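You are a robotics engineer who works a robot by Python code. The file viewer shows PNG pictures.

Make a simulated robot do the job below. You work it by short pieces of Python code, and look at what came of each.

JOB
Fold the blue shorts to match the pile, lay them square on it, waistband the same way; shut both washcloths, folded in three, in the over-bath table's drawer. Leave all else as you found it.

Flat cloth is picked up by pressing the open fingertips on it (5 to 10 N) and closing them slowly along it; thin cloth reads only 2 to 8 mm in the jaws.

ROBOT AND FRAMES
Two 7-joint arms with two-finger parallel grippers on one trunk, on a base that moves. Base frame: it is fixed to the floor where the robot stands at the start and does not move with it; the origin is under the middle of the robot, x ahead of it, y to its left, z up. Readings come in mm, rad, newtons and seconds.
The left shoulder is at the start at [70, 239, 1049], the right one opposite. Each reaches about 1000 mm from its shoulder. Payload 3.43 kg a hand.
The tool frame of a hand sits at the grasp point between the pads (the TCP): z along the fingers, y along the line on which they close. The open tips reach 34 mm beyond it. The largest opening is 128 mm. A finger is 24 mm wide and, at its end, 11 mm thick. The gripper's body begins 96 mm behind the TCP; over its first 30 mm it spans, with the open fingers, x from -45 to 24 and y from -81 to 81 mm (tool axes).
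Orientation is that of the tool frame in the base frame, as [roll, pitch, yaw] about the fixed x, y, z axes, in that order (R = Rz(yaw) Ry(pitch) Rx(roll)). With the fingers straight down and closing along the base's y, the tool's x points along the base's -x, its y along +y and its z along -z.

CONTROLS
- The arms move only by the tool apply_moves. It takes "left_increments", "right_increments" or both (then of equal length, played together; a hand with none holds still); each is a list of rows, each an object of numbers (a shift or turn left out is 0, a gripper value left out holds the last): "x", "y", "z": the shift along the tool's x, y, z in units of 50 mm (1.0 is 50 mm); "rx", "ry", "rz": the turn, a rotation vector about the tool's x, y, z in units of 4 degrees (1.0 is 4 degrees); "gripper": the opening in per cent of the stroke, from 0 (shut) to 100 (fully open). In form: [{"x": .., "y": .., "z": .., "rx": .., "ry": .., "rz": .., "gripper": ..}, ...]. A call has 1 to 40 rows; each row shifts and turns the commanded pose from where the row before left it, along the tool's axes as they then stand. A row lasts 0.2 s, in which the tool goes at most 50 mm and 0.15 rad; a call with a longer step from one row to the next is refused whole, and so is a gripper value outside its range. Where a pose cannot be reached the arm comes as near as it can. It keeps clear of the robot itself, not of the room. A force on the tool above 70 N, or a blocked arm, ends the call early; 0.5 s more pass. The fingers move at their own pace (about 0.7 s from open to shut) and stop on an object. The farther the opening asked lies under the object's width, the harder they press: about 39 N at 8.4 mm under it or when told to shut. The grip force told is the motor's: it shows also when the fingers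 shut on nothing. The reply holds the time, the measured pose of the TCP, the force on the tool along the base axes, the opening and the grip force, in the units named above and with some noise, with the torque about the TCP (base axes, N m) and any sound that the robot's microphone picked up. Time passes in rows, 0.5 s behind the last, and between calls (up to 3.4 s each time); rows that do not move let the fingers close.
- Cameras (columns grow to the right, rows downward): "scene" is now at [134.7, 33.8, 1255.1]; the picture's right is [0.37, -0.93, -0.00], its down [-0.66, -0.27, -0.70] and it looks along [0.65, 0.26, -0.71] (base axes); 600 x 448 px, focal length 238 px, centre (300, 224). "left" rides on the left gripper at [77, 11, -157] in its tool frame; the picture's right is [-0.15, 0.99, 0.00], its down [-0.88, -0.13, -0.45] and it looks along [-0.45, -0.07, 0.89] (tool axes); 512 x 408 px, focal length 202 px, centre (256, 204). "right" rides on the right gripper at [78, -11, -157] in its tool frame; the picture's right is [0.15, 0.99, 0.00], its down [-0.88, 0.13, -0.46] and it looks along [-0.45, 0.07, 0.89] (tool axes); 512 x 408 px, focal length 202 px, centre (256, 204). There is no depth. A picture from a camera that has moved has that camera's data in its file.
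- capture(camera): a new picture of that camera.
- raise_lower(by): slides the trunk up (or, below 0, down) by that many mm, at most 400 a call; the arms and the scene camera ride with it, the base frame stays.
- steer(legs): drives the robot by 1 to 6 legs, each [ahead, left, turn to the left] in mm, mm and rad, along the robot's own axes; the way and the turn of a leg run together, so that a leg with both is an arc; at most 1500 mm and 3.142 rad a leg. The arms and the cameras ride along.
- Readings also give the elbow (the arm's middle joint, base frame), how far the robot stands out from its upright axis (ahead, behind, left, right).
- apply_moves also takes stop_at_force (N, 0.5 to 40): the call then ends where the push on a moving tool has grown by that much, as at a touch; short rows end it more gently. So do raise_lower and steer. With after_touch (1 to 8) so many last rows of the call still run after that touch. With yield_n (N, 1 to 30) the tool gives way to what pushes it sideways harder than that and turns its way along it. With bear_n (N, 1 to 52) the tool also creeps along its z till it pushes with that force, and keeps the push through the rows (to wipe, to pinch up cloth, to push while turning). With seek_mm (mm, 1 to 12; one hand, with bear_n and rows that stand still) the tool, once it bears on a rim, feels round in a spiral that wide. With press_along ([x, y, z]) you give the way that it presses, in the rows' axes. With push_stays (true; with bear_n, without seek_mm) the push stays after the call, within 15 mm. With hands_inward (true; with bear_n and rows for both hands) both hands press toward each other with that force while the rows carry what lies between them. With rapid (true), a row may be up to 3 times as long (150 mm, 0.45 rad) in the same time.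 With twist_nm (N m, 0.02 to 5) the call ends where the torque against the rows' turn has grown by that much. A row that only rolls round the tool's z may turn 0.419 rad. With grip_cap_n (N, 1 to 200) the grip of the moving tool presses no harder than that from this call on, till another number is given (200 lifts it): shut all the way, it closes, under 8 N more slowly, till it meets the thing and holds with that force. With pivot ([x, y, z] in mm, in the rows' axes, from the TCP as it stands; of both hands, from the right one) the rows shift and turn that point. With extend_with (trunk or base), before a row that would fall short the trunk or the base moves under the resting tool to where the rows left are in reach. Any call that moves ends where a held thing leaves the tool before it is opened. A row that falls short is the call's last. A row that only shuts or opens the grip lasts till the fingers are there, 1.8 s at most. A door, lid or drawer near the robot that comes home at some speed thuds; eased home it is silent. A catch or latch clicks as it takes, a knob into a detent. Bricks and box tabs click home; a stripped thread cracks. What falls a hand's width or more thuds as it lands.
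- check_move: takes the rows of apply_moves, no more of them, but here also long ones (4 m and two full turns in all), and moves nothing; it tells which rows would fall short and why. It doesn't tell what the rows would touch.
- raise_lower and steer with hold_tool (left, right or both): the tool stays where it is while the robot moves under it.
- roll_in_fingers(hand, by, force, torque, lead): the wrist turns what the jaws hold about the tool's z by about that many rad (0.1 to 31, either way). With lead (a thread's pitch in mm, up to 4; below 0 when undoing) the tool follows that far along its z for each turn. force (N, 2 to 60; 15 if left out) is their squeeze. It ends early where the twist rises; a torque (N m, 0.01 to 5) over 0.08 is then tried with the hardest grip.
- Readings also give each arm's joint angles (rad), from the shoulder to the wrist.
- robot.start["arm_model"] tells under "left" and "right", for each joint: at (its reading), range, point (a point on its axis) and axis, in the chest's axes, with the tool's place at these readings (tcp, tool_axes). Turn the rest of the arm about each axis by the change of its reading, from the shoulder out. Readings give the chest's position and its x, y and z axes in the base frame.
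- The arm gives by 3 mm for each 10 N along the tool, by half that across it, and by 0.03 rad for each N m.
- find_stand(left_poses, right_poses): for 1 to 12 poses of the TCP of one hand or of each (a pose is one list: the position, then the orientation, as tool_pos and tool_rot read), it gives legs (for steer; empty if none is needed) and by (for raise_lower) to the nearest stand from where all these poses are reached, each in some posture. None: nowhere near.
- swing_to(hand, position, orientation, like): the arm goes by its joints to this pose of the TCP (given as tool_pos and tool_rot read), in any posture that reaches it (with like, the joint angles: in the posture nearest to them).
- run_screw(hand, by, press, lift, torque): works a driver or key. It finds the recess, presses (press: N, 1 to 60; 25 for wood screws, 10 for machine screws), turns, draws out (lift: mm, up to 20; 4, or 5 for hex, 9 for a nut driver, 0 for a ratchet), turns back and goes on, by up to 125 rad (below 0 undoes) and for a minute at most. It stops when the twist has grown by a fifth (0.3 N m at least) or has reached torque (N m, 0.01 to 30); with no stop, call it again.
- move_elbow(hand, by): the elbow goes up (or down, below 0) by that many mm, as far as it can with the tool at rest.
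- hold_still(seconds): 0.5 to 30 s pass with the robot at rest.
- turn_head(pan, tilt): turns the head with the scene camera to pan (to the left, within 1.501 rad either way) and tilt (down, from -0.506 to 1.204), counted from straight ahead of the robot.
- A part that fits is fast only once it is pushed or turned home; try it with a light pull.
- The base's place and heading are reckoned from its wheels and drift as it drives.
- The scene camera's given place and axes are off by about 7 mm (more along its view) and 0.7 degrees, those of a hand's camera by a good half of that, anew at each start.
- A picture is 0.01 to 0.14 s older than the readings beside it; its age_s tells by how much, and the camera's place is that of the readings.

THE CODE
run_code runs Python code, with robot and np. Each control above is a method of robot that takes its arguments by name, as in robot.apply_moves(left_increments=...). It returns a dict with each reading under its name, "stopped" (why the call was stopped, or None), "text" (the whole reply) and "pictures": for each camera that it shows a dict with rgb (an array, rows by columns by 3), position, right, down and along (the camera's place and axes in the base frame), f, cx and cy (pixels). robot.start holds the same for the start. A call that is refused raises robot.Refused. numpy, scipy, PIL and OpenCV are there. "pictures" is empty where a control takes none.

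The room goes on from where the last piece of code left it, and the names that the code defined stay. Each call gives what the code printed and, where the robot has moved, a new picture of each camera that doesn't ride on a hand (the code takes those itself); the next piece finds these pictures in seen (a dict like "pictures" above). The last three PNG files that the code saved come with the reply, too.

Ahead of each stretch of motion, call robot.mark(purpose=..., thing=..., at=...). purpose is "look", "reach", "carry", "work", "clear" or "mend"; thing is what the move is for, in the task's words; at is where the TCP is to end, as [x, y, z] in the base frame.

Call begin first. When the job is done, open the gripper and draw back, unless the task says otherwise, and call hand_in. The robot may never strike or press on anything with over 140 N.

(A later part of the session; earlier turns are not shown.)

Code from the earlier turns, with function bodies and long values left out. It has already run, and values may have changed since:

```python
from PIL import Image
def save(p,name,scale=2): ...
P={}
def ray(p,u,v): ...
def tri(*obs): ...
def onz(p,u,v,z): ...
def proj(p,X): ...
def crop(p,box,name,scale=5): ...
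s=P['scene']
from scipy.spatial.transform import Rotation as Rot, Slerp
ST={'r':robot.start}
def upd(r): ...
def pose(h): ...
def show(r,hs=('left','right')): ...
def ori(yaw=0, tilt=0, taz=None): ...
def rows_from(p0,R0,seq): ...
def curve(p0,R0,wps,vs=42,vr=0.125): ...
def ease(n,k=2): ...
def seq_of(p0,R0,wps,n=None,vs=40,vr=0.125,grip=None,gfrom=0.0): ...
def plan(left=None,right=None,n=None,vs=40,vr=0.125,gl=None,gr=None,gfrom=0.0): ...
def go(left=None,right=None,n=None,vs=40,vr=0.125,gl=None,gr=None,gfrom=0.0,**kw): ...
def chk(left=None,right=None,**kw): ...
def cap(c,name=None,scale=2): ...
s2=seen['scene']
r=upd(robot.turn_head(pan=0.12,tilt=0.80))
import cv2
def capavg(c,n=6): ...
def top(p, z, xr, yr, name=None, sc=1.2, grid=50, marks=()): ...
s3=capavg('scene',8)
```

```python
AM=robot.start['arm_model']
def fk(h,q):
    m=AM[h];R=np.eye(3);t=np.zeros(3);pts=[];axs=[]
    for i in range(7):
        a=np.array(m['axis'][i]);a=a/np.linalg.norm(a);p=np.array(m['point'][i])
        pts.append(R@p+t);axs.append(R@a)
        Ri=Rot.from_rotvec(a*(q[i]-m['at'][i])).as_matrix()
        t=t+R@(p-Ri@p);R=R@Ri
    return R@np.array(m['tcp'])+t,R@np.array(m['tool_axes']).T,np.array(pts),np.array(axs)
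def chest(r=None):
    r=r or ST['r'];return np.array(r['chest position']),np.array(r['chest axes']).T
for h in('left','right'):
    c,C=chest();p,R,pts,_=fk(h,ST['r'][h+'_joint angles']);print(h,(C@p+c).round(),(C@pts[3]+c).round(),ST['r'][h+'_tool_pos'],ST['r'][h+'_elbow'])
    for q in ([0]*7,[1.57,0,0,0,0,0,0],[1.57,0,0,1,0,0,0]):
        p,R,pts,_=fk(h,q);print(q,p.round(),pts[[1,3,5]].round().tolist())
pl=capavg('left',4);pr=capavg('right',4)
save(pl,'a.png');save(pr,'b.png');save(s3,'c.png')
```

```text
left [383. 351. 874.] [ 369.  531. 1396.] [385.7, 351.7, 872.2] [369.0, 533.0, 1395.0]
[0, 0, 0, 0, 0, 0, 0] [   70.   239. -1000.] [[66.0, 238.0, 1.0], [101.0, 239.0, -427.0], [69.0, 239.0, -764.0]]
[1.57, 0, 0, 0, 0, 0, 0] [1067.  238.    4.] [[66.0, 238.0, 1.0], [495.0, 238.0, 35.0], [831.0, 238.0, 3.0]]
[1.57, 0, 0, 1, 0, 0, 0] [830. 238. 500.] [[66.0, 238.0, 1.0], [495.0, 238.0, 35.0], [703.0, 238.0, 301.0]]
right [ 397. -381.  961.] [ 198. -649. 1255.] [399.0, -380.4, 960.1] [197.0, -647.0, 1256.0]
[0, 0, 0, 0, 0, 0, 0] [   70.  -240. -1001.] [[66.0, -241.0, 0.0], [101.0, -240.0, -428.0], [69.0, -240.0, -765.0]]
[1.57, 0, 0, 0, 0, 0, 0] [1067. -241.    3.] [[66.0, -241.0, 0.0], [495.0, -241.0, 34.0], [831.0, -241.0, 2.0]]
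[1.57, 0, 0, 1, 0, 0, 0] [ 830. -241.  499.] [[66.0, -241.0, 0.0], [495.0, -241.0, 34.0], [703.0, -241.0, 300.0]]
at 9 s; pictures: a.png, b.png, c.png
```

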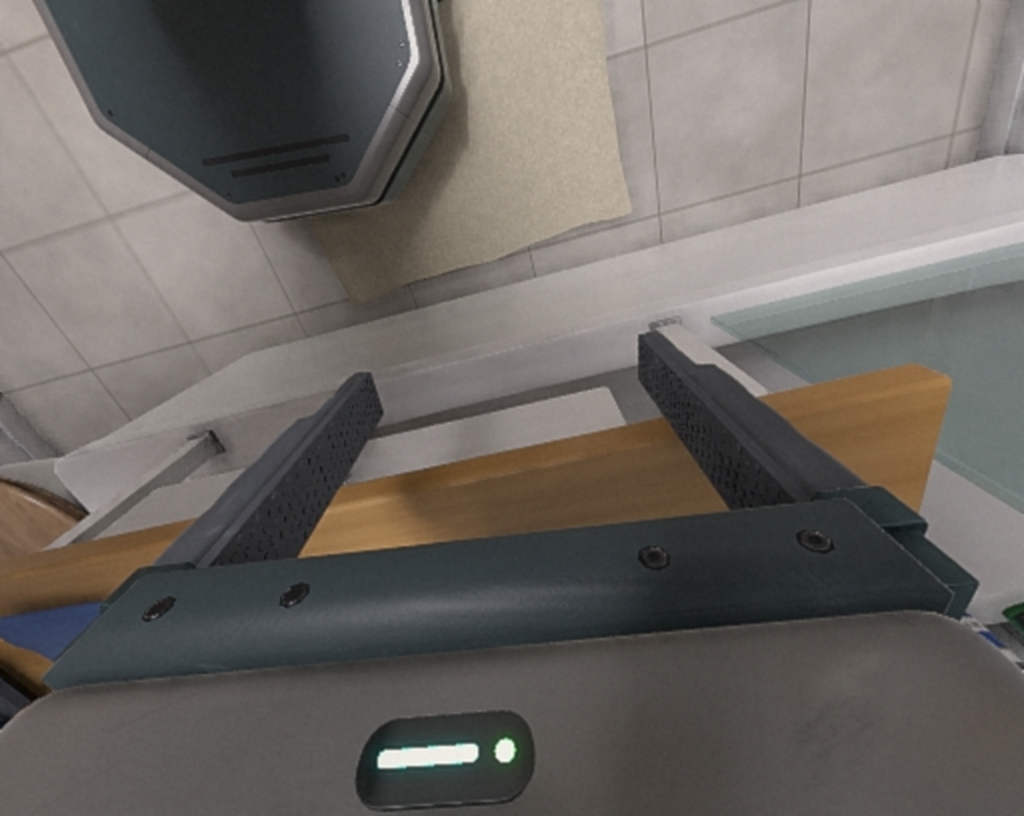

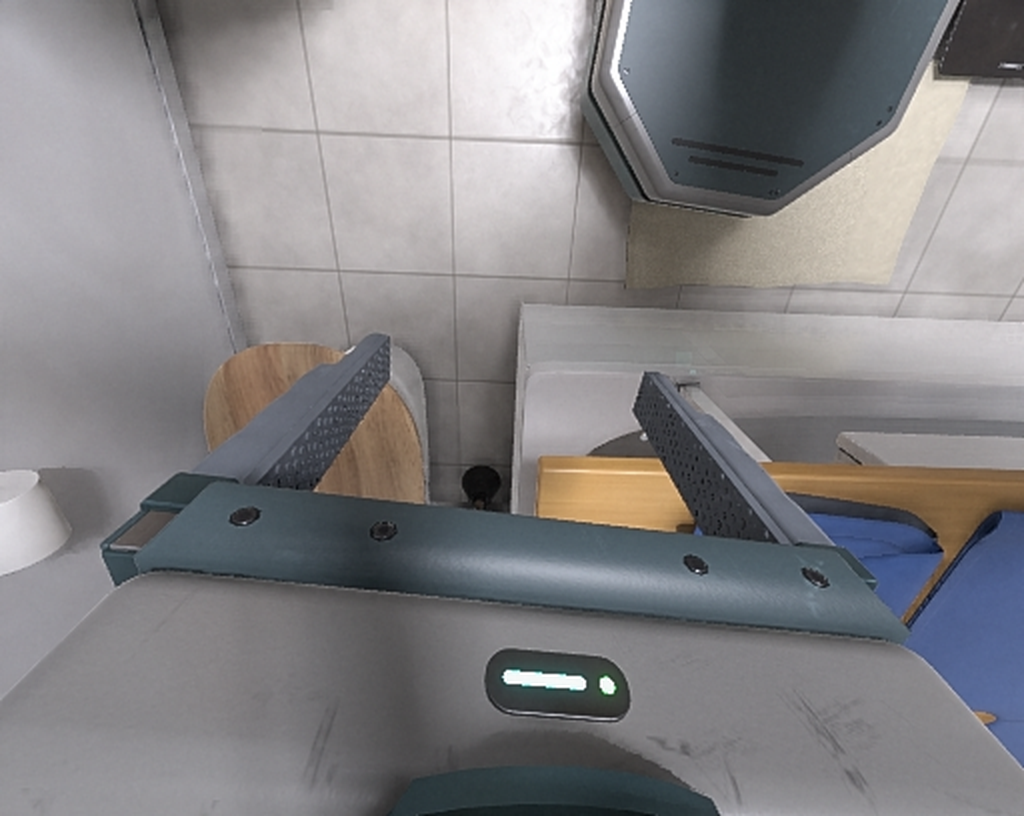

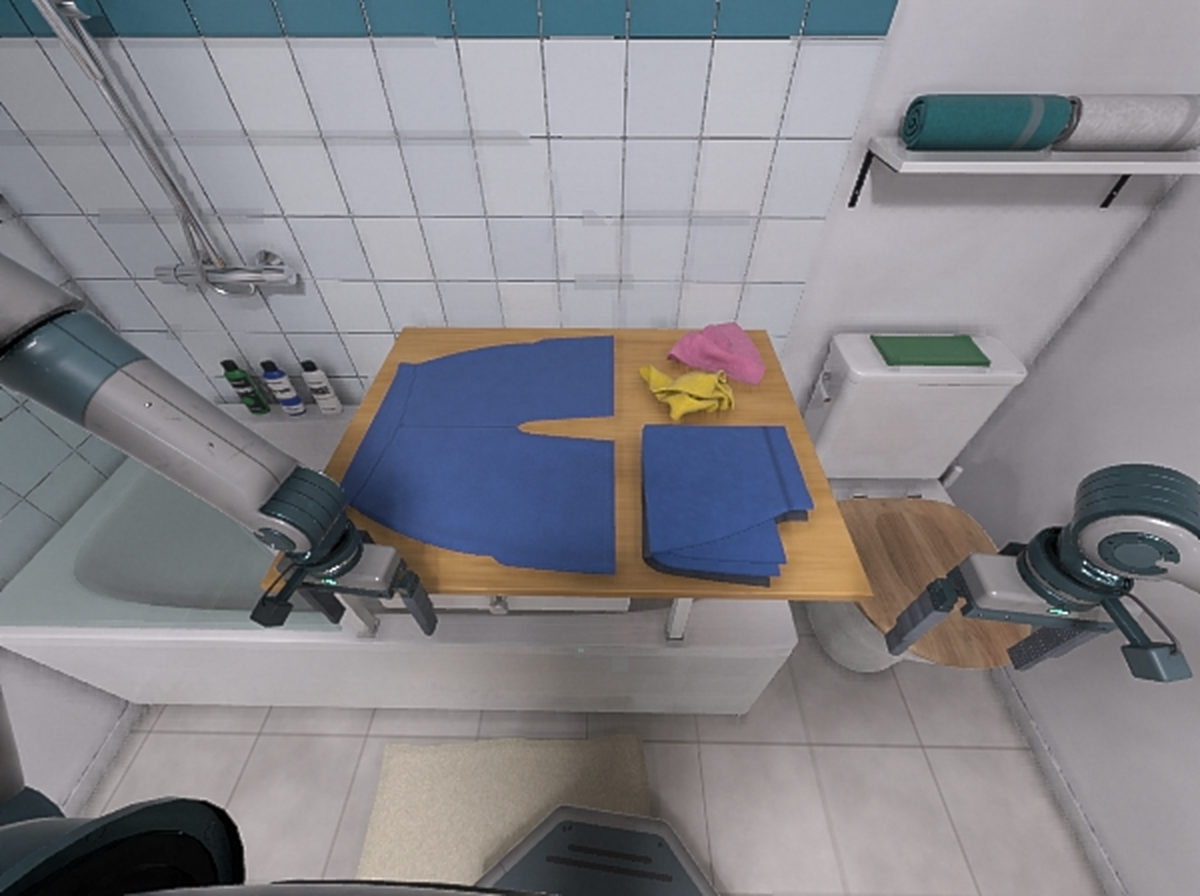

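```python
TH=np.radians(6.2);RT=Rot.from_euler('z',TH)
def T2B(p): return RT.apply(np.array(p,float))
def B2T(p): return RT.inv().apply(np.array(p,float)).round(1)
print('dark',[onz(pr,u/2,v/2,20) for u,v in((938,75),(1024,78),(965,0))],[onz(P['right'],u/2,v/2,20) for u,v in((810,8),(962,10))])
print('base front L',tri((pr,770/2,213/2),(P['right'],601/2,163/2),(pl,378/2,205/2),(s3,565/2,807/2)))
print('base front R',tri((pr,648/2,200/2),(P['right'],485/2,147/2),(pl,245/2,220/2),(s3,670/2,818/2)))
print('base side L',tri((pr,905/2,128/2),(P['right'],727/2,66/2),(pl,432/2,75/2)))
print('base side R',tri((pr,592/2,92/2),(pl,97/2,122/2)))
print('tub floor corner',B2T(tri((pr,523/2,303/2),(P['right'],376/2,270/2),(s3,742/2,715/2),(pl,245/2,352/2))[0]))
print('tub top corner',B2T(tri((pr,528/2,372/2),(P['right'],272/2,326/2),(s3,796/2,645/2),(pl,55/2,462/2))[0]))
print('glass foot',B2T(tri((pl,713/2,319/2),(P['right'],960/2,362/2),(s,195,255.5))[0]))
for p,uv in ((pl,(713/2,319/2)),(pl,(1024/2,508/2)),(s,(195,255.5)),(s,(50,0)),(s2,(45,0)),(s2,(210,289))):
    o,d=ray(p,*uv);o=B2T(o);d=RT.inv().apply(d);print([ (o+d*(X-o[0])/d[0]).round() for X in(520,560)])
print('knob',B2T(tri((s,281,249.5),(P['right'],410,191.5),(s3,249,302))[0]))
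print('tFR',B2T(tri((pr,540/2,457/2),(s3,872/2,597/2),(s,570,294))[0]),tri((pr,540/2,457/2),(s3,872/2,597/2),(s,570,294)))
```

```text
dark [array([-50.5, 481.8,  20. ]), array([-72.5, 668.6,  20. ]), array([-168.3,  462.1,   20. ])] [array([-47.2, 480. ,  20. ]), array([-86.6, 771.7,  20. ])]
base front L (array([277.4, 115.3, 220.3]), [12.7, 7.3, 10.7, 12.8])
base front R (array([ 281.2, -115.5,  222.1]), [9.1, 16.7, 15.8, 14.0])
base side L (array([120.4, 268.7, 264.1]), [12.2, 10.9, 2.5])
base side R (array([ 115.5, -274.9,  243.9]), [17.6, 17.6])
tub floor corner [ 505.5 -383.2   91.1]
tub top corner [ 509.8 -388.2  548.8]
glass foot [527.9 524.7 558.6]
[array([520., 523., 566.]), array([560., 568., 460.])]
[array([520., 519., 889.]), array([560., 562., 857.])]
[array([520., 506., 588.]), array([560., 557., 518.])]
[array([ 520.,  529., 1235.]), array([ 560.,  583., 1232.])]
[array([ 520.,  538., 1484.]), array([ 560.,  592., 1482.])]
[array([520., 518., 602.]), array([560., 571., 507.])]
knob [480.9 163.7 781.4]
tFR [ 465.9 -394.4  855.7] (array([ 505.8, -341.8,  855.7]), [11.4, 4.6, 6.9])
at 9 s; pictures: none, as the robot has not moved
```

```python
from scipy.optimize import least_squares
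def ik(h,p,R,q0,q3=None,c=None,C=None):
    if c is None: c,C=chest()
    pc=C.T@(np.array(p)-c);Rc=C.T@R.as_matrix();rg=np.array(AM[h]['range'])
    def f(q):
        pp,RR,_,_=fk(h,q)
        e=list((pp-pc))+list(200*Rot.from_matrix(RR@Rc.T).as_rotvec())
        if q3 is not None: e.append(100*(q[2]-q3))
        else: e+=list(0.5*(q-q0))
        return e
    s_=least_squares(f,np.clip(q0,rg[:,0]+1e-3,rg[:,1]-1e-3),bounds=(rg[:,0],rg[:,1]))
    return s_.x,np.linalg.norm(s_.fun[:6])
def links(h,q,c=None,C=None):
    if c is None: c,C=chest()
    p,R,pts,_=fk(h,q);return [C@x+c for x in (pts[1],pts[3],pts[5],p)]
GL=T2B([525,522,0])[:2];GD=T2B([0,1,0])[:2]
def glass_d(L):
    best=1e9
    for a,b in zip(L[:-1],L[1:]):
        for t in np.linspace(0,1,25):
            x=(a+(b-a)*t)[:2]-GL;k=max(0,x@GD);best=min(best,np.linalg.norm(x-k*GD))
    return round(best)
def stand(X,Y,phi,z):
    return T2B([X,Y,z]),Rot.from_euler('z',TH+np.radians(phi)).as_matrix()
def oT(yaw=0,tilt=0,taz=None): return RT*ori(yaw,tilt,taz)
c1,C1=stand(177,10,15,1170)
for q3 in (2.45,2.3,2.0,1.6,0.6,0):
    for nm,p,R in (('pre',[985,400,1000],oT(0,30)),('grasp',[998,420,894],oT(0,30)),('lift',[960,405,1000],oT(0,25))):
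        q,e=ik('left',T2B(p),R,np.array([1.7,0.3,q3,0.8,1.0,-1.0,1.0]),q3,c1,C1);L=links('left',q,c1,C1)
        print(q3,nm,q.round(2),round(e,1),B2T(L[1]).round(),glass_d(L))
q,e=ik('right',T2B([1118,15,894]),oT(0,30),np.array(ST['r']['right_joint angles']),-1.6,c1,C1);print(q.round(2),e)
```

```text
2.45 pre [ 1.95 -0.35  2.45  1.01  1.23  0.82  2.31] 0.0 [ 589.  234. 1300.] 280
2.45 grasp [ 1.76 -0.28  2.45  0.87  1.26  0.72  2.29] 0.0 [ 606.  268. 1224.] 256
2.45 lift [ 1.97 -0.35  2.45  1.04  1.16  0.89  2.34] 0.0 [ 586.  233. 1310.] 277
2.3 pre [ 1.9  -0.4   2.3   1.01  1.38  0.89  2.28] 0.0 [ 592.  220. 1284.] 290
2.3 grasp [ 1.72 -0.32  2.3   0.87  1.41  0.79  2.27] 0.0 [ 607.  255. 1211.] 267
2.3 lift [ 1.93 -0.4   2.3   1.04  1.3   0.96  2.31] 0.0 [ 590.  218. 1292.] 287
2.0 pre [ 1.79 -0.4   2.04  0.9   1.54  1.07  2.33] 11.7 [ 601.  225. 1248.] 289
2.0 grasp [ 1.62 -0.38  2.    0.87  1.67  0.92  2.26] 0.0 [ 609.  236. 1179.] 282
2.0 lift [ 1.81 -0.4   2.04  0.93  1.47  1.15  2.34] 12.5 [ 600.  224. 1255.] 286
1.6 pre [ 1.63 -0.4   1.6   0.82  1.86  1.28  2.4 ] 18.5 [ 608.  230. 1197.] 286
1.6 grasp [ 1.48 -0.4   1.6   0.84  1.96  1.09  2.32] 2.2 [ 607.  230. 1134.] 287
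1.6 lift [ 1.65 -0.4   1.6   0.85  1.8   1.36  2.4 ] 19.8 [ 607.  230. 1202.] 286
0.6 pre [ 1.25 -0.32  0.6   1.01 -0.49 -1.6  -0.51] 0.0 [ 597.  247. 1070.] 273
0.6 grasp [ 1.16 -0.26  0.6   0.87 -0.42 -1.4  -0.51] 0.0 [ 584.  272. 1028.] 250
0.6 lift [ 1.26 -0.32  0.6   1.04 -0.53 -1.71 -0.53] 0.0 [ 597.  248. 1071.] 273
0 pre [ 1.17 -0.06  0.    1.01  0.08 -1.67 -0.18] 0.0 [ 580.  337. 1037.] 192
0 grasp [ 1.09 -0.04  0.    0.87  0.1  -1.45 -0.22] 0.0 [ 565.  345. 1002.] 182
0 lift [ 1.17 -0.05  0.    1.04  0.07 -1.79 -0.19] 0.0 [ 579.  341. 1037.] 188
[ 1.48  0.29 -1.6   0.77 -1.98  1.1  -2.29] 2.8490971717464763e-13
at 9 s; pictures: none, as the robot has not moved
```

```python
for q3 in (-2.45,-2.2,-1.6,-0.6,-0.3):
    for nm,p,R in (('pre',[985,400,1000],oT(0,30)),('grasp',[998,420,894],oT(0,30)),('lift',[960,405,1000],oT(0,25))):
        q,e=ik('left',T2B(p),R,np.array([1.7,0.3,q3,0.8,-1.0,1.0,-2.0]) if q3<-1 else np.array([1.2,0.2,q3,0.8,0.5,-1.5,0]),q3,c1,C1);L=links('left',q,c1,C1)
        print(q3,nm,q.round(2),round(e,1),B2T(L[1]).round(),glass_d(L))
print(ST['r']['left_joint angles'])
for q3 in (-2.45,-2.2,-1.6):
  for q0 in ([1.7,0.3,q3,0.8,-1.0,1.0,-2.0],[1.7,0.3,q3,0.8,1.5,-1.0,1.0]):
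    q,e=ik('left',T2B([985,400,1000]),oT(0,30),np.array(q0),q3,c1,C1);print(q.round(2),round(e,1))
```

```text
-2.45 pre [ 1.95  0.23 -2.45  1.01 -0.93  0.69 -2.87] 0.0 [ 546.  436. 1305.] 89
-2.45 grasp [ 1.76  0.21 -2.45  0.87 -0.93  0.6  -2.95] 0.0 [ 567.  434. 1226.] 97
-2.45 lift [ 1.97  0.25 -2.45  1.04 -0.9   0.77 -2.89] 0.0 [ 540.  443. 1314.] 81
-2.2 pre [ 1.87  0.3  -2.2   1.01 -1.21  0.81 -2.77] 0.0 [ 543.  461. 1276.] 63
-2.2 grasp [ 1.69  0.28 -2.2   0.87 -1.22  0.7  -2.86] 0.0 [ 560.  454. 1202.] 76
-2.2 lift [ 1.89  0.33 -2.2   1.04 -1.17  0.89 -2.79] 0.0 [ 536.  469. 1284.] 54
-1.6 pre [ 1.63  0.38 -1.6   1.01 -1.72  1.11 -2.74] 0.0 [ 541.  488. 1195.] 37
-1.6 grasp [ 1.48  0.35 -1.6   0.87 -1.75  0.97 -2.83] 0.0 [ 548.  475. 1133.] 53
-1.6 lift [ 1.64  0.41 -1.6   1.04 -1.68  1.2  -2.74] 0.0 [ 535.  496. 1200.] 27
-0.6 pre [ 1.25  0.2  -0.6   1.01  0.65 -1.55  0.14] 0.0 [ 560.  428. 1066.] 100
-0.6 grasp [ 1.16  0.19 -0.6   0.87  0.62 -1.34  0.06] 0.0 [ 550.  420. 1026.] 105
-0.6 lift [ 1.26  0.22 -0.6   1.04  0.68 -1.66  0.15] 0.0 [ 557.  436. 1068.] 92
-0.3 pre [ 1.19  0.08 -0.3   1.01  0.38 -1.63 -0.01] 0.0 [ 570.  386. 1044.] 144
-0.3 grasp [ 1.1   0.08 -0.3   0.87  0.37 -1.41 -0.07] 0.0 [ 556.  384. 1008.] 141
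-0.3 lift [ 1.2   0.09 -0.3   1.04  0.39 -1.75 -0.  ] 0.0 [ 568.  392. 1045.] 137
[-1.161, 2.37, 0.218, 2.295, 0.944, -0.618, 1.642]
[ 1.95  0.23 -2.45  1.01 -0.93  0.69 -2.87] 0.0
[ 1.95  0.23 -2.45  1.01  2.21 -0.69  0.27] 0.0
[ 1.87  0.3  -2.2   1.01 -1.21  0.81 -2.77] 0.0
[ 1.87  0.31 -2.2   1.01  1.93 -0.81  0.37] 0.0
[ 1.63  0.38 -1.6   1.01 -1.72  1.11 -2.74] 0.0
[ 1.63  0.38 -1.6   1.01  1.42 -1.11  0.41] 0.0
at 9 s; pictures: none, as the robot has not moved
```

```python
q0=np.array(ST['r']['left_joint angles'])
pA=[400,340,1010];RA=ori(0,0)
qa,e=ik('left',pA,RA,q0);print(qa.round(2),e)
chk(left=[(pA,RA)])
def simswing(h,qa,qb):
    pa=links(h,qa)[3];pb=links(h,qb)[3];out=[]
    for t in np.linspace(0,1,11):
        L=links(h,qa+(qb-qa)*t);k=np.clip((L[3]-pa)@(pb-pa)/((pb-pa)@(pb-pa)),0,1)
        out.append((L[1].round().tolist(),L[2].round().tolist(),L[3].round().tolist(),round(np.linalg.norm(L[3]-pa-k*(pb-pa))),glass_d(L)))
    return out
for pB,RB,q3 in (([570,230,1020],ori(-15,32),-0.6),([560,220,1020],ori(-15,32),-0.9)):
    qb,e=ik('left',pB,RB,np.array([0.3,0.5,q3,2.0,0.8,-1.6,0.3]),q3);print(qb.round(2),e)
    for o in simswing('left',qa,qb): print(o)
```

```text
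[-0.74  2.38  0.19  2.4   1.48 -0.68  1.26] 0.0030286647866829756
every row is in reach
[ 0.64  0.73 -0.6   2.28  0.76 -1.73  0.69] 6.497969007982302e-13
([306.0, 530.0, 1509.0], [400.0, 340.0, 1246.0], [400.0, 340.0, 1010.0], 0, 163)
([244.0, 579.0, 1495.0], [389.0, 384.0, 1260.0], [411.0, 391.0, 1025.0], 55, 176)
([188.0, 618.0, 1462.0], [376.0, 419.0, 1263.0], [415.0, 431.0, 1030.0], 94, 153)
([143.0, 646.0, 1412.0], [363.0, 444.0, 1255.0], [416.0, 457.0, 1025.0], 119, 129)
([113.0, 662.0, 1351.0], [357.0, 456.0, 1240.0], [420.0, 467.0, 1013.0], 129, 118)
([102.0, 666.0, 1284.0], [358.0, 455.0, 1221.0], [431.0, 461.0, 996.0], 126, 120)
([109.0, 657.0, 1216.0], [368.0, 440.0, 1203.0], [450.0, 439.0, 981.0], 115, 137)
([136.0, 636.0, 1154.0], [386.0, 412.0, 1190.0], [476.0, 403.0, 973.0], 102, 171)
([178.0, 604.0, 1103.0], [408.0, 372.0, 1188.0], [508.0, 354.0, 975.0], 81, 184)
([231.0, 561.0, 1067.0], [431.0, 321.0, 1198.0], [541.0, 296.0, 990.0], 48, 189)
([291.0, 508.0, 1050.0], [449.0, 262.0, 1220.0], [570.0, 230.0, 1020.0], 0, 183)
[ 0.83  0.86 -0.9   2.31  0.81 -1.58  0.9 ] 3.6741234206879285e-13
([306.0, 530.0, 1509.0], [400.0, 340.0, 1246.0], [400.0, 340.0, 1010.0], 0, 163)
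([242.0, 576.0, 1501.0], [387.0, 387.0, 1261.0], [408.0, 395.0, 1027.0], 58, 177)
([185.0, 614.0, 1473.0], [371.0, 424.0, 1265.0], [408.0, 436.0, 1032.0], 99, 151)
([139.0, 642.0, 1429.0], [357.0, 448.0, 1257.0], [405.0, 461.0, 1026.0], 123, 129)
([110.0, 659.0, 1373.0], [349.0, 459.0, 1240.0], [408.0, 469.0, 1012.0], 129, 122)
([101.0, 666.0, 1310.0], [350.0, 456.0, 1220.0], [418.0, 459.0, 994.0], 121, 126)
([111.0, 662.0, 1247.0], [361.0, 439.0, 1202.0], [437.0, 433.0, 979.0], 105, 146)
([141.0, 647.0, 1192.0], [379.0, 408.0, 1190.0], [465.0, 393.0, 971.0], 90, 180)
([187.0, 622.0, 1148.0], [402.0, 365.0, 1189.0], [497.0, 342.0, 974.0], 72, 184)
([244.0, 588.0, 1121.0], [424.0, 312.0, 1199.0], [530.0, 283.0, 990.0], 42, 179)
([307.0, 545.0, 1114.0], [439.0, 252.0, 1220.0], [560.0, 220.0, 1020.0], 0, 158)
at 9 s; pictures: scene
```

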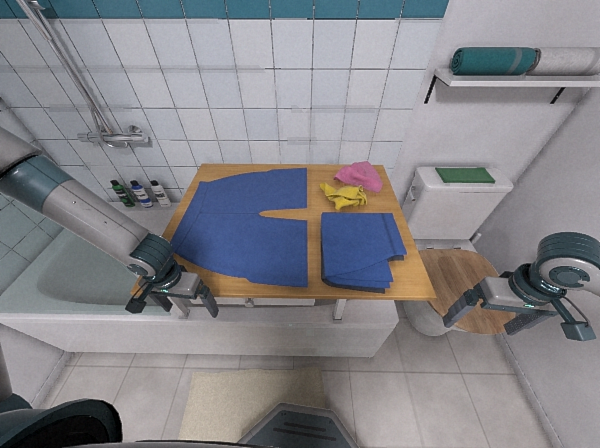

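```python
BOX=np.array([[x,y,z] for x in(-45,35) for y in(-100,100) for z in(-150,-96)]+[[x,y,34] for x in(-12,12) for y in(-76,76)]+[[105,0,-160]])
def gclear(h,q,c=None,C=None):
    if c is None: c,C=chest()
    p,R,_,_=fk(h,q);X=(BOX@R.T+p)@C.T+c;x=X[:,:2]-GL;k=np.maximum(0,x@GD)
    return np.linalg.norm(x-k[:,None]*GD,axis=1).min(),X[:,2].min()
for pA in ([400,340,1010],[380,300,990],[400,250,1000],[370,330,990]):
  qa,ea=ik('left',pA,RA,q0)
  for pB,RB,q3 in (([520,200,1020],ori(-15,32),-0.9),([490,200,1000],ori(-15,30),-0.9),([520,150,1020],ori(-15,32),-1.2),([520,200,1020],ori(-15,32),-0.6)):
    qb,e=ik('left',pB,RB,np.array([0.3,0.5,q3,2.0,0.8,-1.6,0.3]),q3)
    g=np.array([gclear('left',qa+(qb-qa)*t) for t in np.linspace(0,1,21)])
    print(pA,qa.round(2),round(ea),pB,qb.round(2),round(e),g.min(0).round(),max(o[3] for o in simswing('left',qa,qb)))
```

```text
[400, 340, 1010] [-0.74  2.38  0.19  2.4   1.48 -0.68  1.26] 0 [520, 200, 1020] [ 0.8   0.82 -0.9   2.43  0.77 -1.68  0.98] 0 [ 68. 924.] 117
[400, 340, 1010] [-0.74  2.38  0.19  2.4   1.48 -0.68  1.26] 0 [490, 200, 1000] [ 0.73  0.82 -0.9   2.49  0.74 -1.72  1.  ] 0 [ 74. 913.] 116
[400, 340, 1010] [-0.74  2.38  0.19  2.4   1.48 -0.68  1.26] 0 [520, 150, 1020] [ 1.03  0.75 -1.2   2.42  0.76 -1.66  1.19] 0 [ 74. 902.] 122
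[400, 340, 1010] [-0.74  2.38  0.19  2.4   1.48 -0.68  1.26] 0 [520, 200, 1020] [ 0.59  0.65 -0.6   2.43  0.7  -1.87  0.77] 0 [ 63. 925.] 112
[380, 300, 990] [-0.86  2.49  0.24  2.47  1.27 -0.63  1.58] 0 [520, 200, 1020] [ 0.8   0.82 -0.9   2.43  0.77 -1.68  0.98] 0 [ 78. 929.] 163
[380, 300, 990] [-0.86  2.49  0.24  2.47  1.27 -0.63  1.58] 0 [490, 200, 1000] [ 0.73  0.82 -0.9   2.49  0.74 -1.72  1.  ] 0 [ 86. 918.] 157
[380, 300, 990] [-0.86  2.49  0.24  2.47  1.27 -0.63  1.58] 0 [520, 150, 1020] [ 1.03  0.75 -1.2   2.42  0.76 -1.66  1.19] 0 [ 87. 906.] 164
[380, 300, 990] [-0.86  2.49  0.24  2.47  1.27 -0.63  1.58] 0 [520, 200, 1020] [ 0.59  0.65 -0.6   2.43  0.7  -1.87  0.77] 0 [ 67. 931.] 158
[400, 250, 1000] [-0.92  2.57  0.41  2.44  1.38 -0.69  1.62] 0 [520, 200, 1020] [ 0.8   0.82 -0.9   2.43  0.77 -1.68  0.98] 0 [ 64. 937.] 220
[400, 250, 1000] [-0.92  2.57  0.41  2.44  1.38 -0.69  1.62] 0 [490, 200, 1000] [ 0.73  0.82 -0.9   2.49  0.74 -1.72  1.  ] 0 [ 75. 924.] 215
[400, 250, 1000] [-0.92  2.57  0.41  2.44  1.38 -0.69  1.62] 0 [520, 150, 1020] [ 1.03  0.75 -1.2   2.42  0.76 -1.66  1.19] 0 [ 75. 915.] 226
[400, 250, 1000] [-0.92  2.57  0.41  2.44  1.38 -0.69  1.62] 0 [520, 200, 1020] [ 0.59  0.65 -0.6   2.43  0.7  -1.87  0.77] 0 [ 54. 938.] 215
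[370, 330, 990] [-0.79  2.45  0.12  2.48  1.24 -0.6   1.52] 0 [520, 200, 1020] [ 0.8   0.82 -0.9   2.43  0.77 -1.68  0.98] 0 [ 83. 924.] 127
[370, 330, 990] [-0.79  2.45  0.12  2.48  1.24 -0.6   1.52] 0 [490, 200, 1000] [ 0.73  0.82 -0.9   2.49  0.74 -1.72  1.  ] 0 [ 92. 913.] 121
[370, 330, 990] [-0.79  2.45  0.12  2.48  1.24 -0.6   1.52] 0 [520, 150, 1020] [ 1.03  0.75 -1.2   2.42  0.76 -1.66  1.19] 0 [ 92. 901.] 129
[370, 330, 990] [-0.79  2.45  0.12  2.48  1.24 -0.6   1.52] 0 [520, 200, 1020] [ 0.59  0.65 -0.6   2.43  0.7  -1.87  0.77] 0 [ 75. 927.] 123
at 9 s; pictures: none, as the robot has not moved
```

```python
robot.mark(purpose='reach',thing='blue shorts, far side edge',at=[890,-235,1135])
L_=[([385,335,1030],ori(0,0))];R_=[([560,-330,1080],ori(-6,12)),([890,-235,1135],ori(-15,30))]
rr=chk(left=L_,right=R_)
if 'every row' in rr['text']:
    r=go(left=L_,right=R_,gr=50/1.28,gl=50/1.28);show(r)
    qa=np.array(r['left_joint angles'])
    pB,RB=[520,200,1060],ori(-15,32)
    qb,e=ik('left',pB,RB,np.array([0.7,0.8,-0.8,2.4,0.8,-1.6,0.9]),-0.8)
    g=np.array([gclear('left',qa+(qb-qa)*t) for t in np.linspace(0,1,21)]);print(qb.round(2),e,g.min(0),max(o[3] for o in simswing('left',qa,qb)))
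    pr=capavg('right',4);save(pr,'a.png')
```

```text
every row is in reach
t 13.8 stopped None
left [383.2, 335.1, 1031.1] [-3.14, -0.004, -3.14] F [0.6, 0.6, -0.3] w 49.9 g 0.1 elb [277.0, 554.0, 1506.0] q [-0.681, 2.299, 0.243, 2.473, 1.501, -0.798, 1.278]
right [888.8, -235.0, 1136.7] [-3.142, 0.525, 2.882] F [-1.3, 0.4, 0.1] w 49.9 g 0.0 elb [478.0, -374.0, 1310.0] q [1.587, 0.394, -1.459, 1.019, -2.032, 1.342, -2.232]
base [2.7, -0.8, -0.001] chest [5.4, 0.8, 1299.2] head [0.122, 0.801]
[ 0.84  0.78 -0.8   2.46  0.86 -1.8   0.98] 3.0833545146280644e-13 [ 82.12331415 956.94906533] 100
at 14 s; pictures: scene, a.png
```

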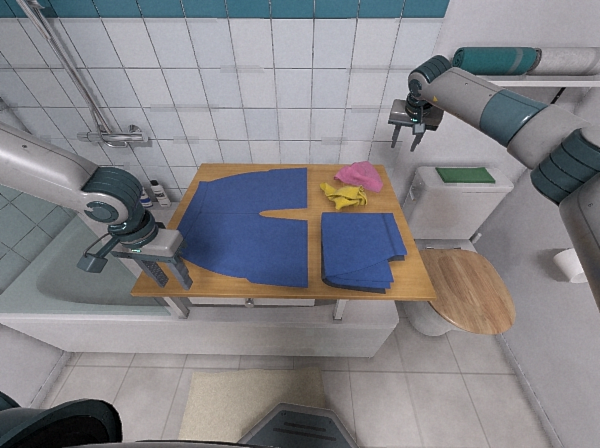

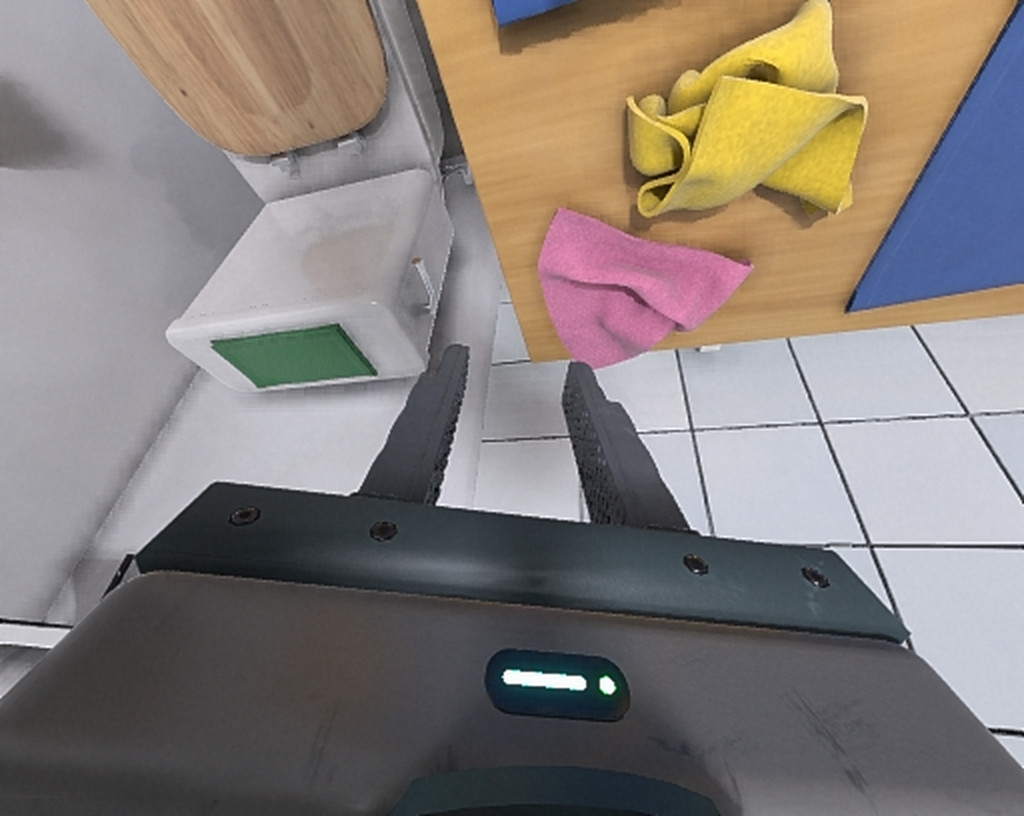

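```python
pr1=pr=capavg('right',8)
crop(pr,(250,0,450,195),'a.png',6)
crop(pr,(80,135,220,215),'b.png',8)
s4=capavg('scene',8)
for n,a,b in (('g1',(435.5,168),(373/2,377/2)),('g2',(485.5,168),(258/2,388/2)),('g3',(495,182.5),(211/2,341/2)),('g4',(443.5,182.5),(340/2,324/2)),
              ('pink L',(334,177.5),(752/2,265/2)),('pink near',(378,192),(558/2,209/2)),('yel near',(338,210),(822/2,0)),('hem',(307,168),(846/2,311/2)),('tBR',(383,165),(531/2,361/2)),('pileBR',(392.5,213.2),(500/2,26/2))):
    x,e=tri((s4,*a),(pr,*b));print(n,B2T(x),e)
top(s4,858,(380,1220),(-400,680),'c.png')
```

```text
g1 [1159.5 -654.7  854.3] [0.3, 0.3]
g2 [1190.3 -922.9  831.6] [5.6, 5.6]
g3 [1062.6 -897.2  835. ] [6.3, 6.3]
g4 [1055.1 -653.6  842. ] [3.6, 3.6]
pink L [1016.8 -143.4  889. ] [4.2, 4.2]
pink near [ 922.3 -318.1  887.7] [3.3, 3.3]
yel near [ 828.2 -143.1  872.9] [0.5, 0.5]
hem [1114.7  -24.6  872.5] [4.4, 4.4]
tBR [1123.5 -383.9  888.7] [3.7, 3.7]
pileBR [ 789.9 -338.5  895.3] [0.6, 0.6]
at 14 s; pictures: a.png, b.png, c.png
```

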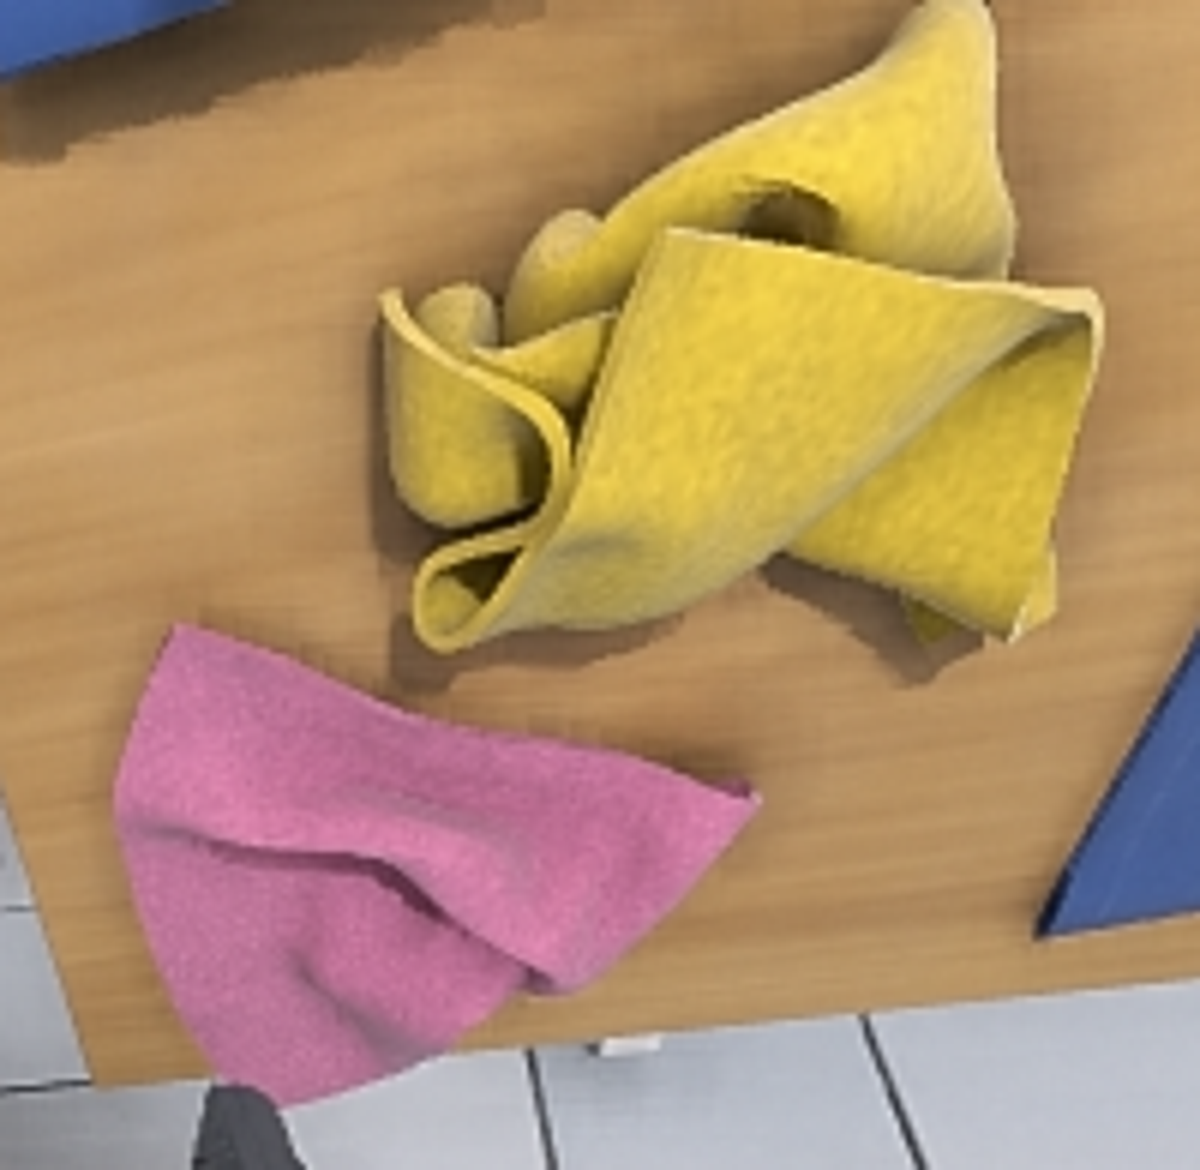

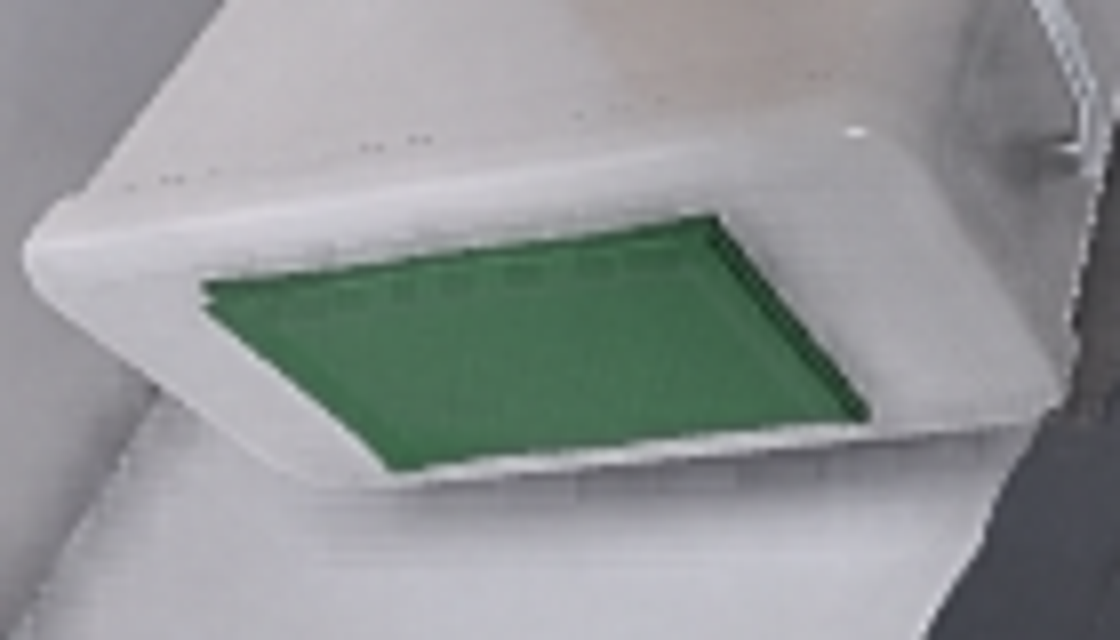

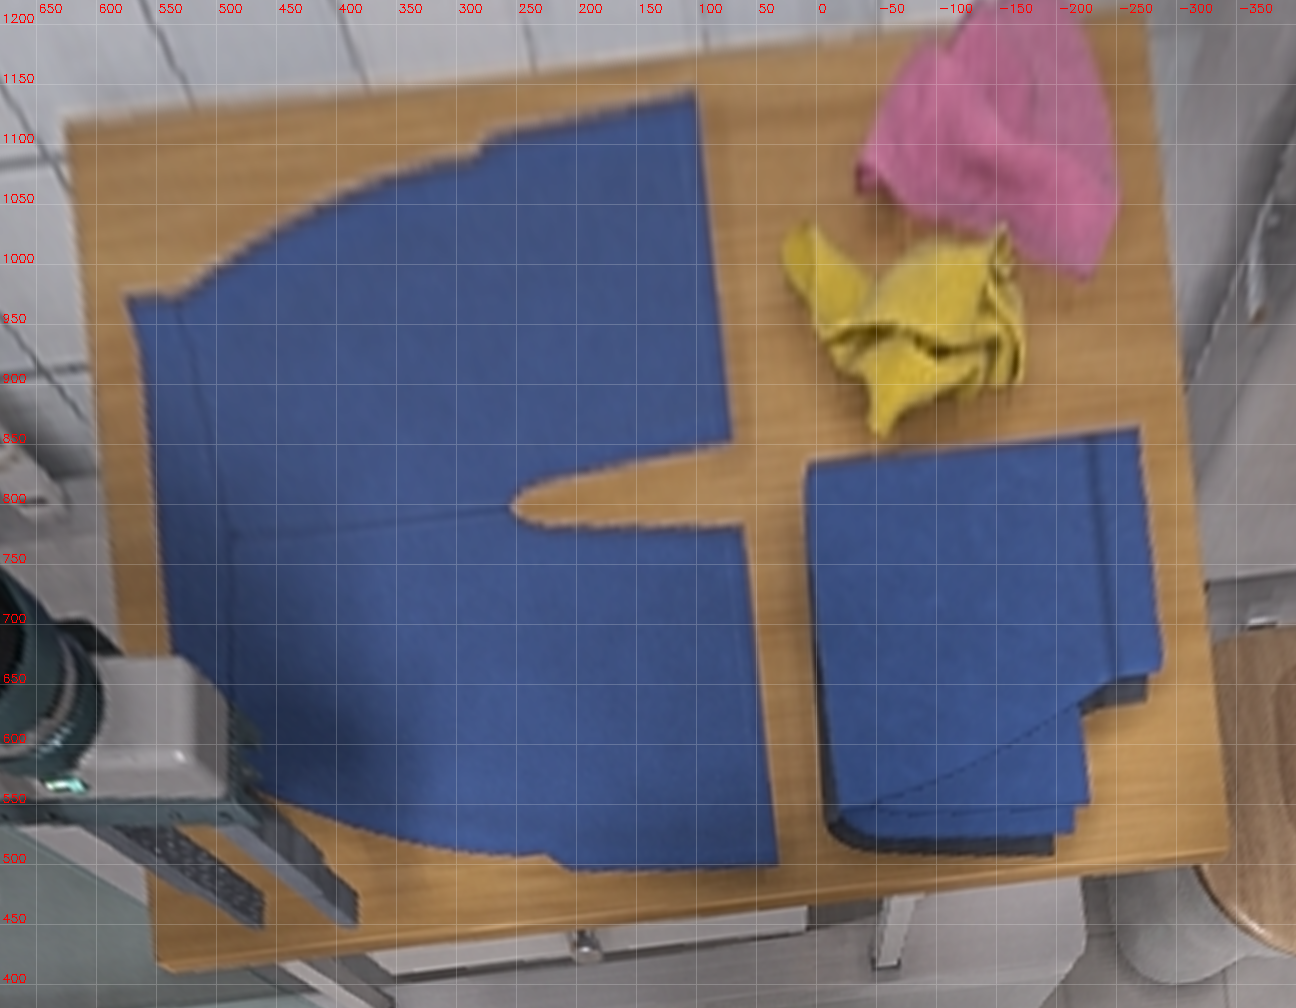

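```python
robot.mark(purpose='reach',thing='blue shorts, far waistband corner',at=[880,175,1125])
r=upd(robot.swing_to(hand='left',position=pB,orientation=list(RB.as_euler('xyz')),like=[float(x) for x in qb]));show(r,('left',))
L_=[([880,175,1125],ori(-15,30))]
rr=chk(left=L_)
if 'every row' in rr['text'] and r['left_joint angles'][1]<1.5:
    r=go(left=L_);show(r,('left',))
```

```text
Traceback (most recent call last):
  File "code17", line 3, in <module>
    r=upd(robot.swing_to(hand='left',position=pB,orientation=list(RB.as_euler('xyz')),like=[float(x) for x in qb]));show(r,('left',))
          ~~~~~~~~~~~~~~^^^^^^^^^^^^^^^^^^^^^^^^^^^^^^^^^^^^^^^^^^^^^^^^^^^^^^^^^^^^^^^^^^^^^^^^^^^^^^^^^^^^^^^^^^
Refused: it found no way there; nothing moved
at 14 s; pictures: scene
```

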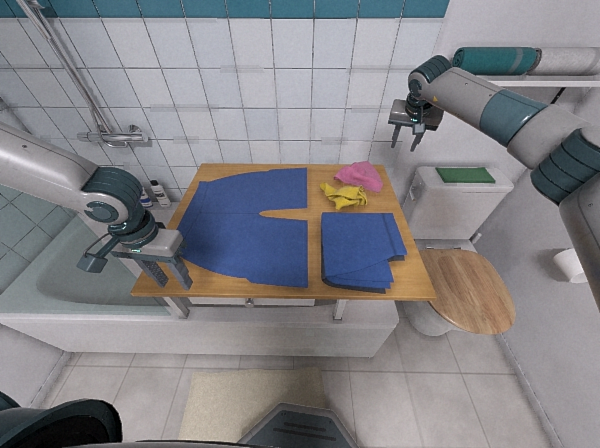

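```python
for pB,RB,q3 in (([560,220,1060],ori(-15,35),-1.2),([580,220,1080],ori(-15,42),-0.9),([560,220,1100],ori(-15,30),-1.4),([600,220,1100],ori(-15,45),-0.7)):
    qb,e=ik('left',pB,RB,np.array([0.7,0.8,q3,2.4,0.8,-1.6,0.9]),q3)
    g=np.array([gclear('left',qa+(qb-qa)*t) for t in np.linspace(0,1,21)]);o=simswing('left',qa,qb)
    print(pB,qb.round(2),round(e),g.min(0).round(),max(x[3] for x in o),min(x[2][2] for x in o))
```

```text
[560, 220, 1060] [ 1.14  0.96 -1.2   2.36  0.87 -1.45  1.07] 0 [ 65. 956.] 114 1005.0
[580, 220, 1080] [ 0.92  0.9  -0.9   2.37  0.76 -1.52  0.94] 0 [ 54. 973.] 114 1018.0
[560, 220, 1100] [ 1.45  0.96 -1.4   2.32  1.1  -1.43  1.11] 0 [ 68. 971.] 114 1025.0
[600, 220, 1100] [ 0.82  0.8  -0.7   2.34  0.73 -1.59  0.81] 0 [ 44. 985.] 120 1029.0
at 14 s; pictures: none, as the robot has not moved
```

```python
pB,RB,q3=[560,220,1060],ori(-15,35),-1.2
qb,e=ik('left',pB,RB,np.array([0.7,0.8,q3,2.4,0.8,-1.6,0.9]),q3)
try:
    r=upd(robot.swing_to(hand='left',position=pB,orientation=[float(x) for x in RB.as_euler('xyz')],like=[float(x) for x in qb]));show(r,('left',))
    L_=[([880,175,1125],ori(-15,30))]
    rr=chk(left=L_)
    if 'every row' in rr['text'] and r['left_joint angles'][1]<1.5:
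        r=go(left=L_);show(r,('left',))
except robot.Refused as e: print(e)
```

```text
t 19.2 stopped None
left [559.6, 220.0, 1059.7] [-3.14, 0.606, 2.882] F [1.5, 1.0, -0.7] w 49.9 g 0.0 elb [322.0, 570.0, 1191.0] q [1.119, 0.948, -1.157, 2.375, 0.878, -1.485, 1.061]
base [2.7, -0.8, -0.001] chest [5.9, 0.7, 1298.7] head [0.122, 0.801]
every row is in reach
t 22.1 stopped None
left [879.9, 174.1, 1126.9] [-3.138, 0.531, 2.876] F [1.0, 0.8, 0.3] w 49.9 g 0.1 elb [475.0, 376.0, 1257.0] q [1.436, 0.393, -1.155, 1.093, 1.096, -1.328, 0.367]
base [2.7, -0.8, -0.001] chest [7.1, 0.1, 1298.4] head [0.122, 0.801]
at 22 s; pictures: scene
```

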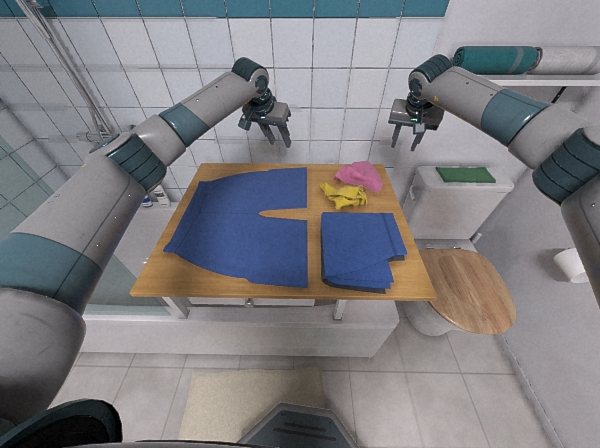

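```python
s5=capavg('scene',8);r5=ST['r'];pl5=capavg('left',6);pr5=capavg('right',6)
robot.mark(purpose='look',thing='washcloths',at=list(ST['r']['right_tool_pos']))
r=upd(robot.turn_head(pan=1.5,tilt=0.6));sl=capavg('scene',4);save(sl,'a.png')
r=upd(robot.turn_head(pan=-1.5,tilt=0.6));sr=capavg('scene',4);save(sr,'b.png')
save(pl5,'c.png')
```

```text
at 27 s; pictures: scene, a.png, b.png, c.png
```

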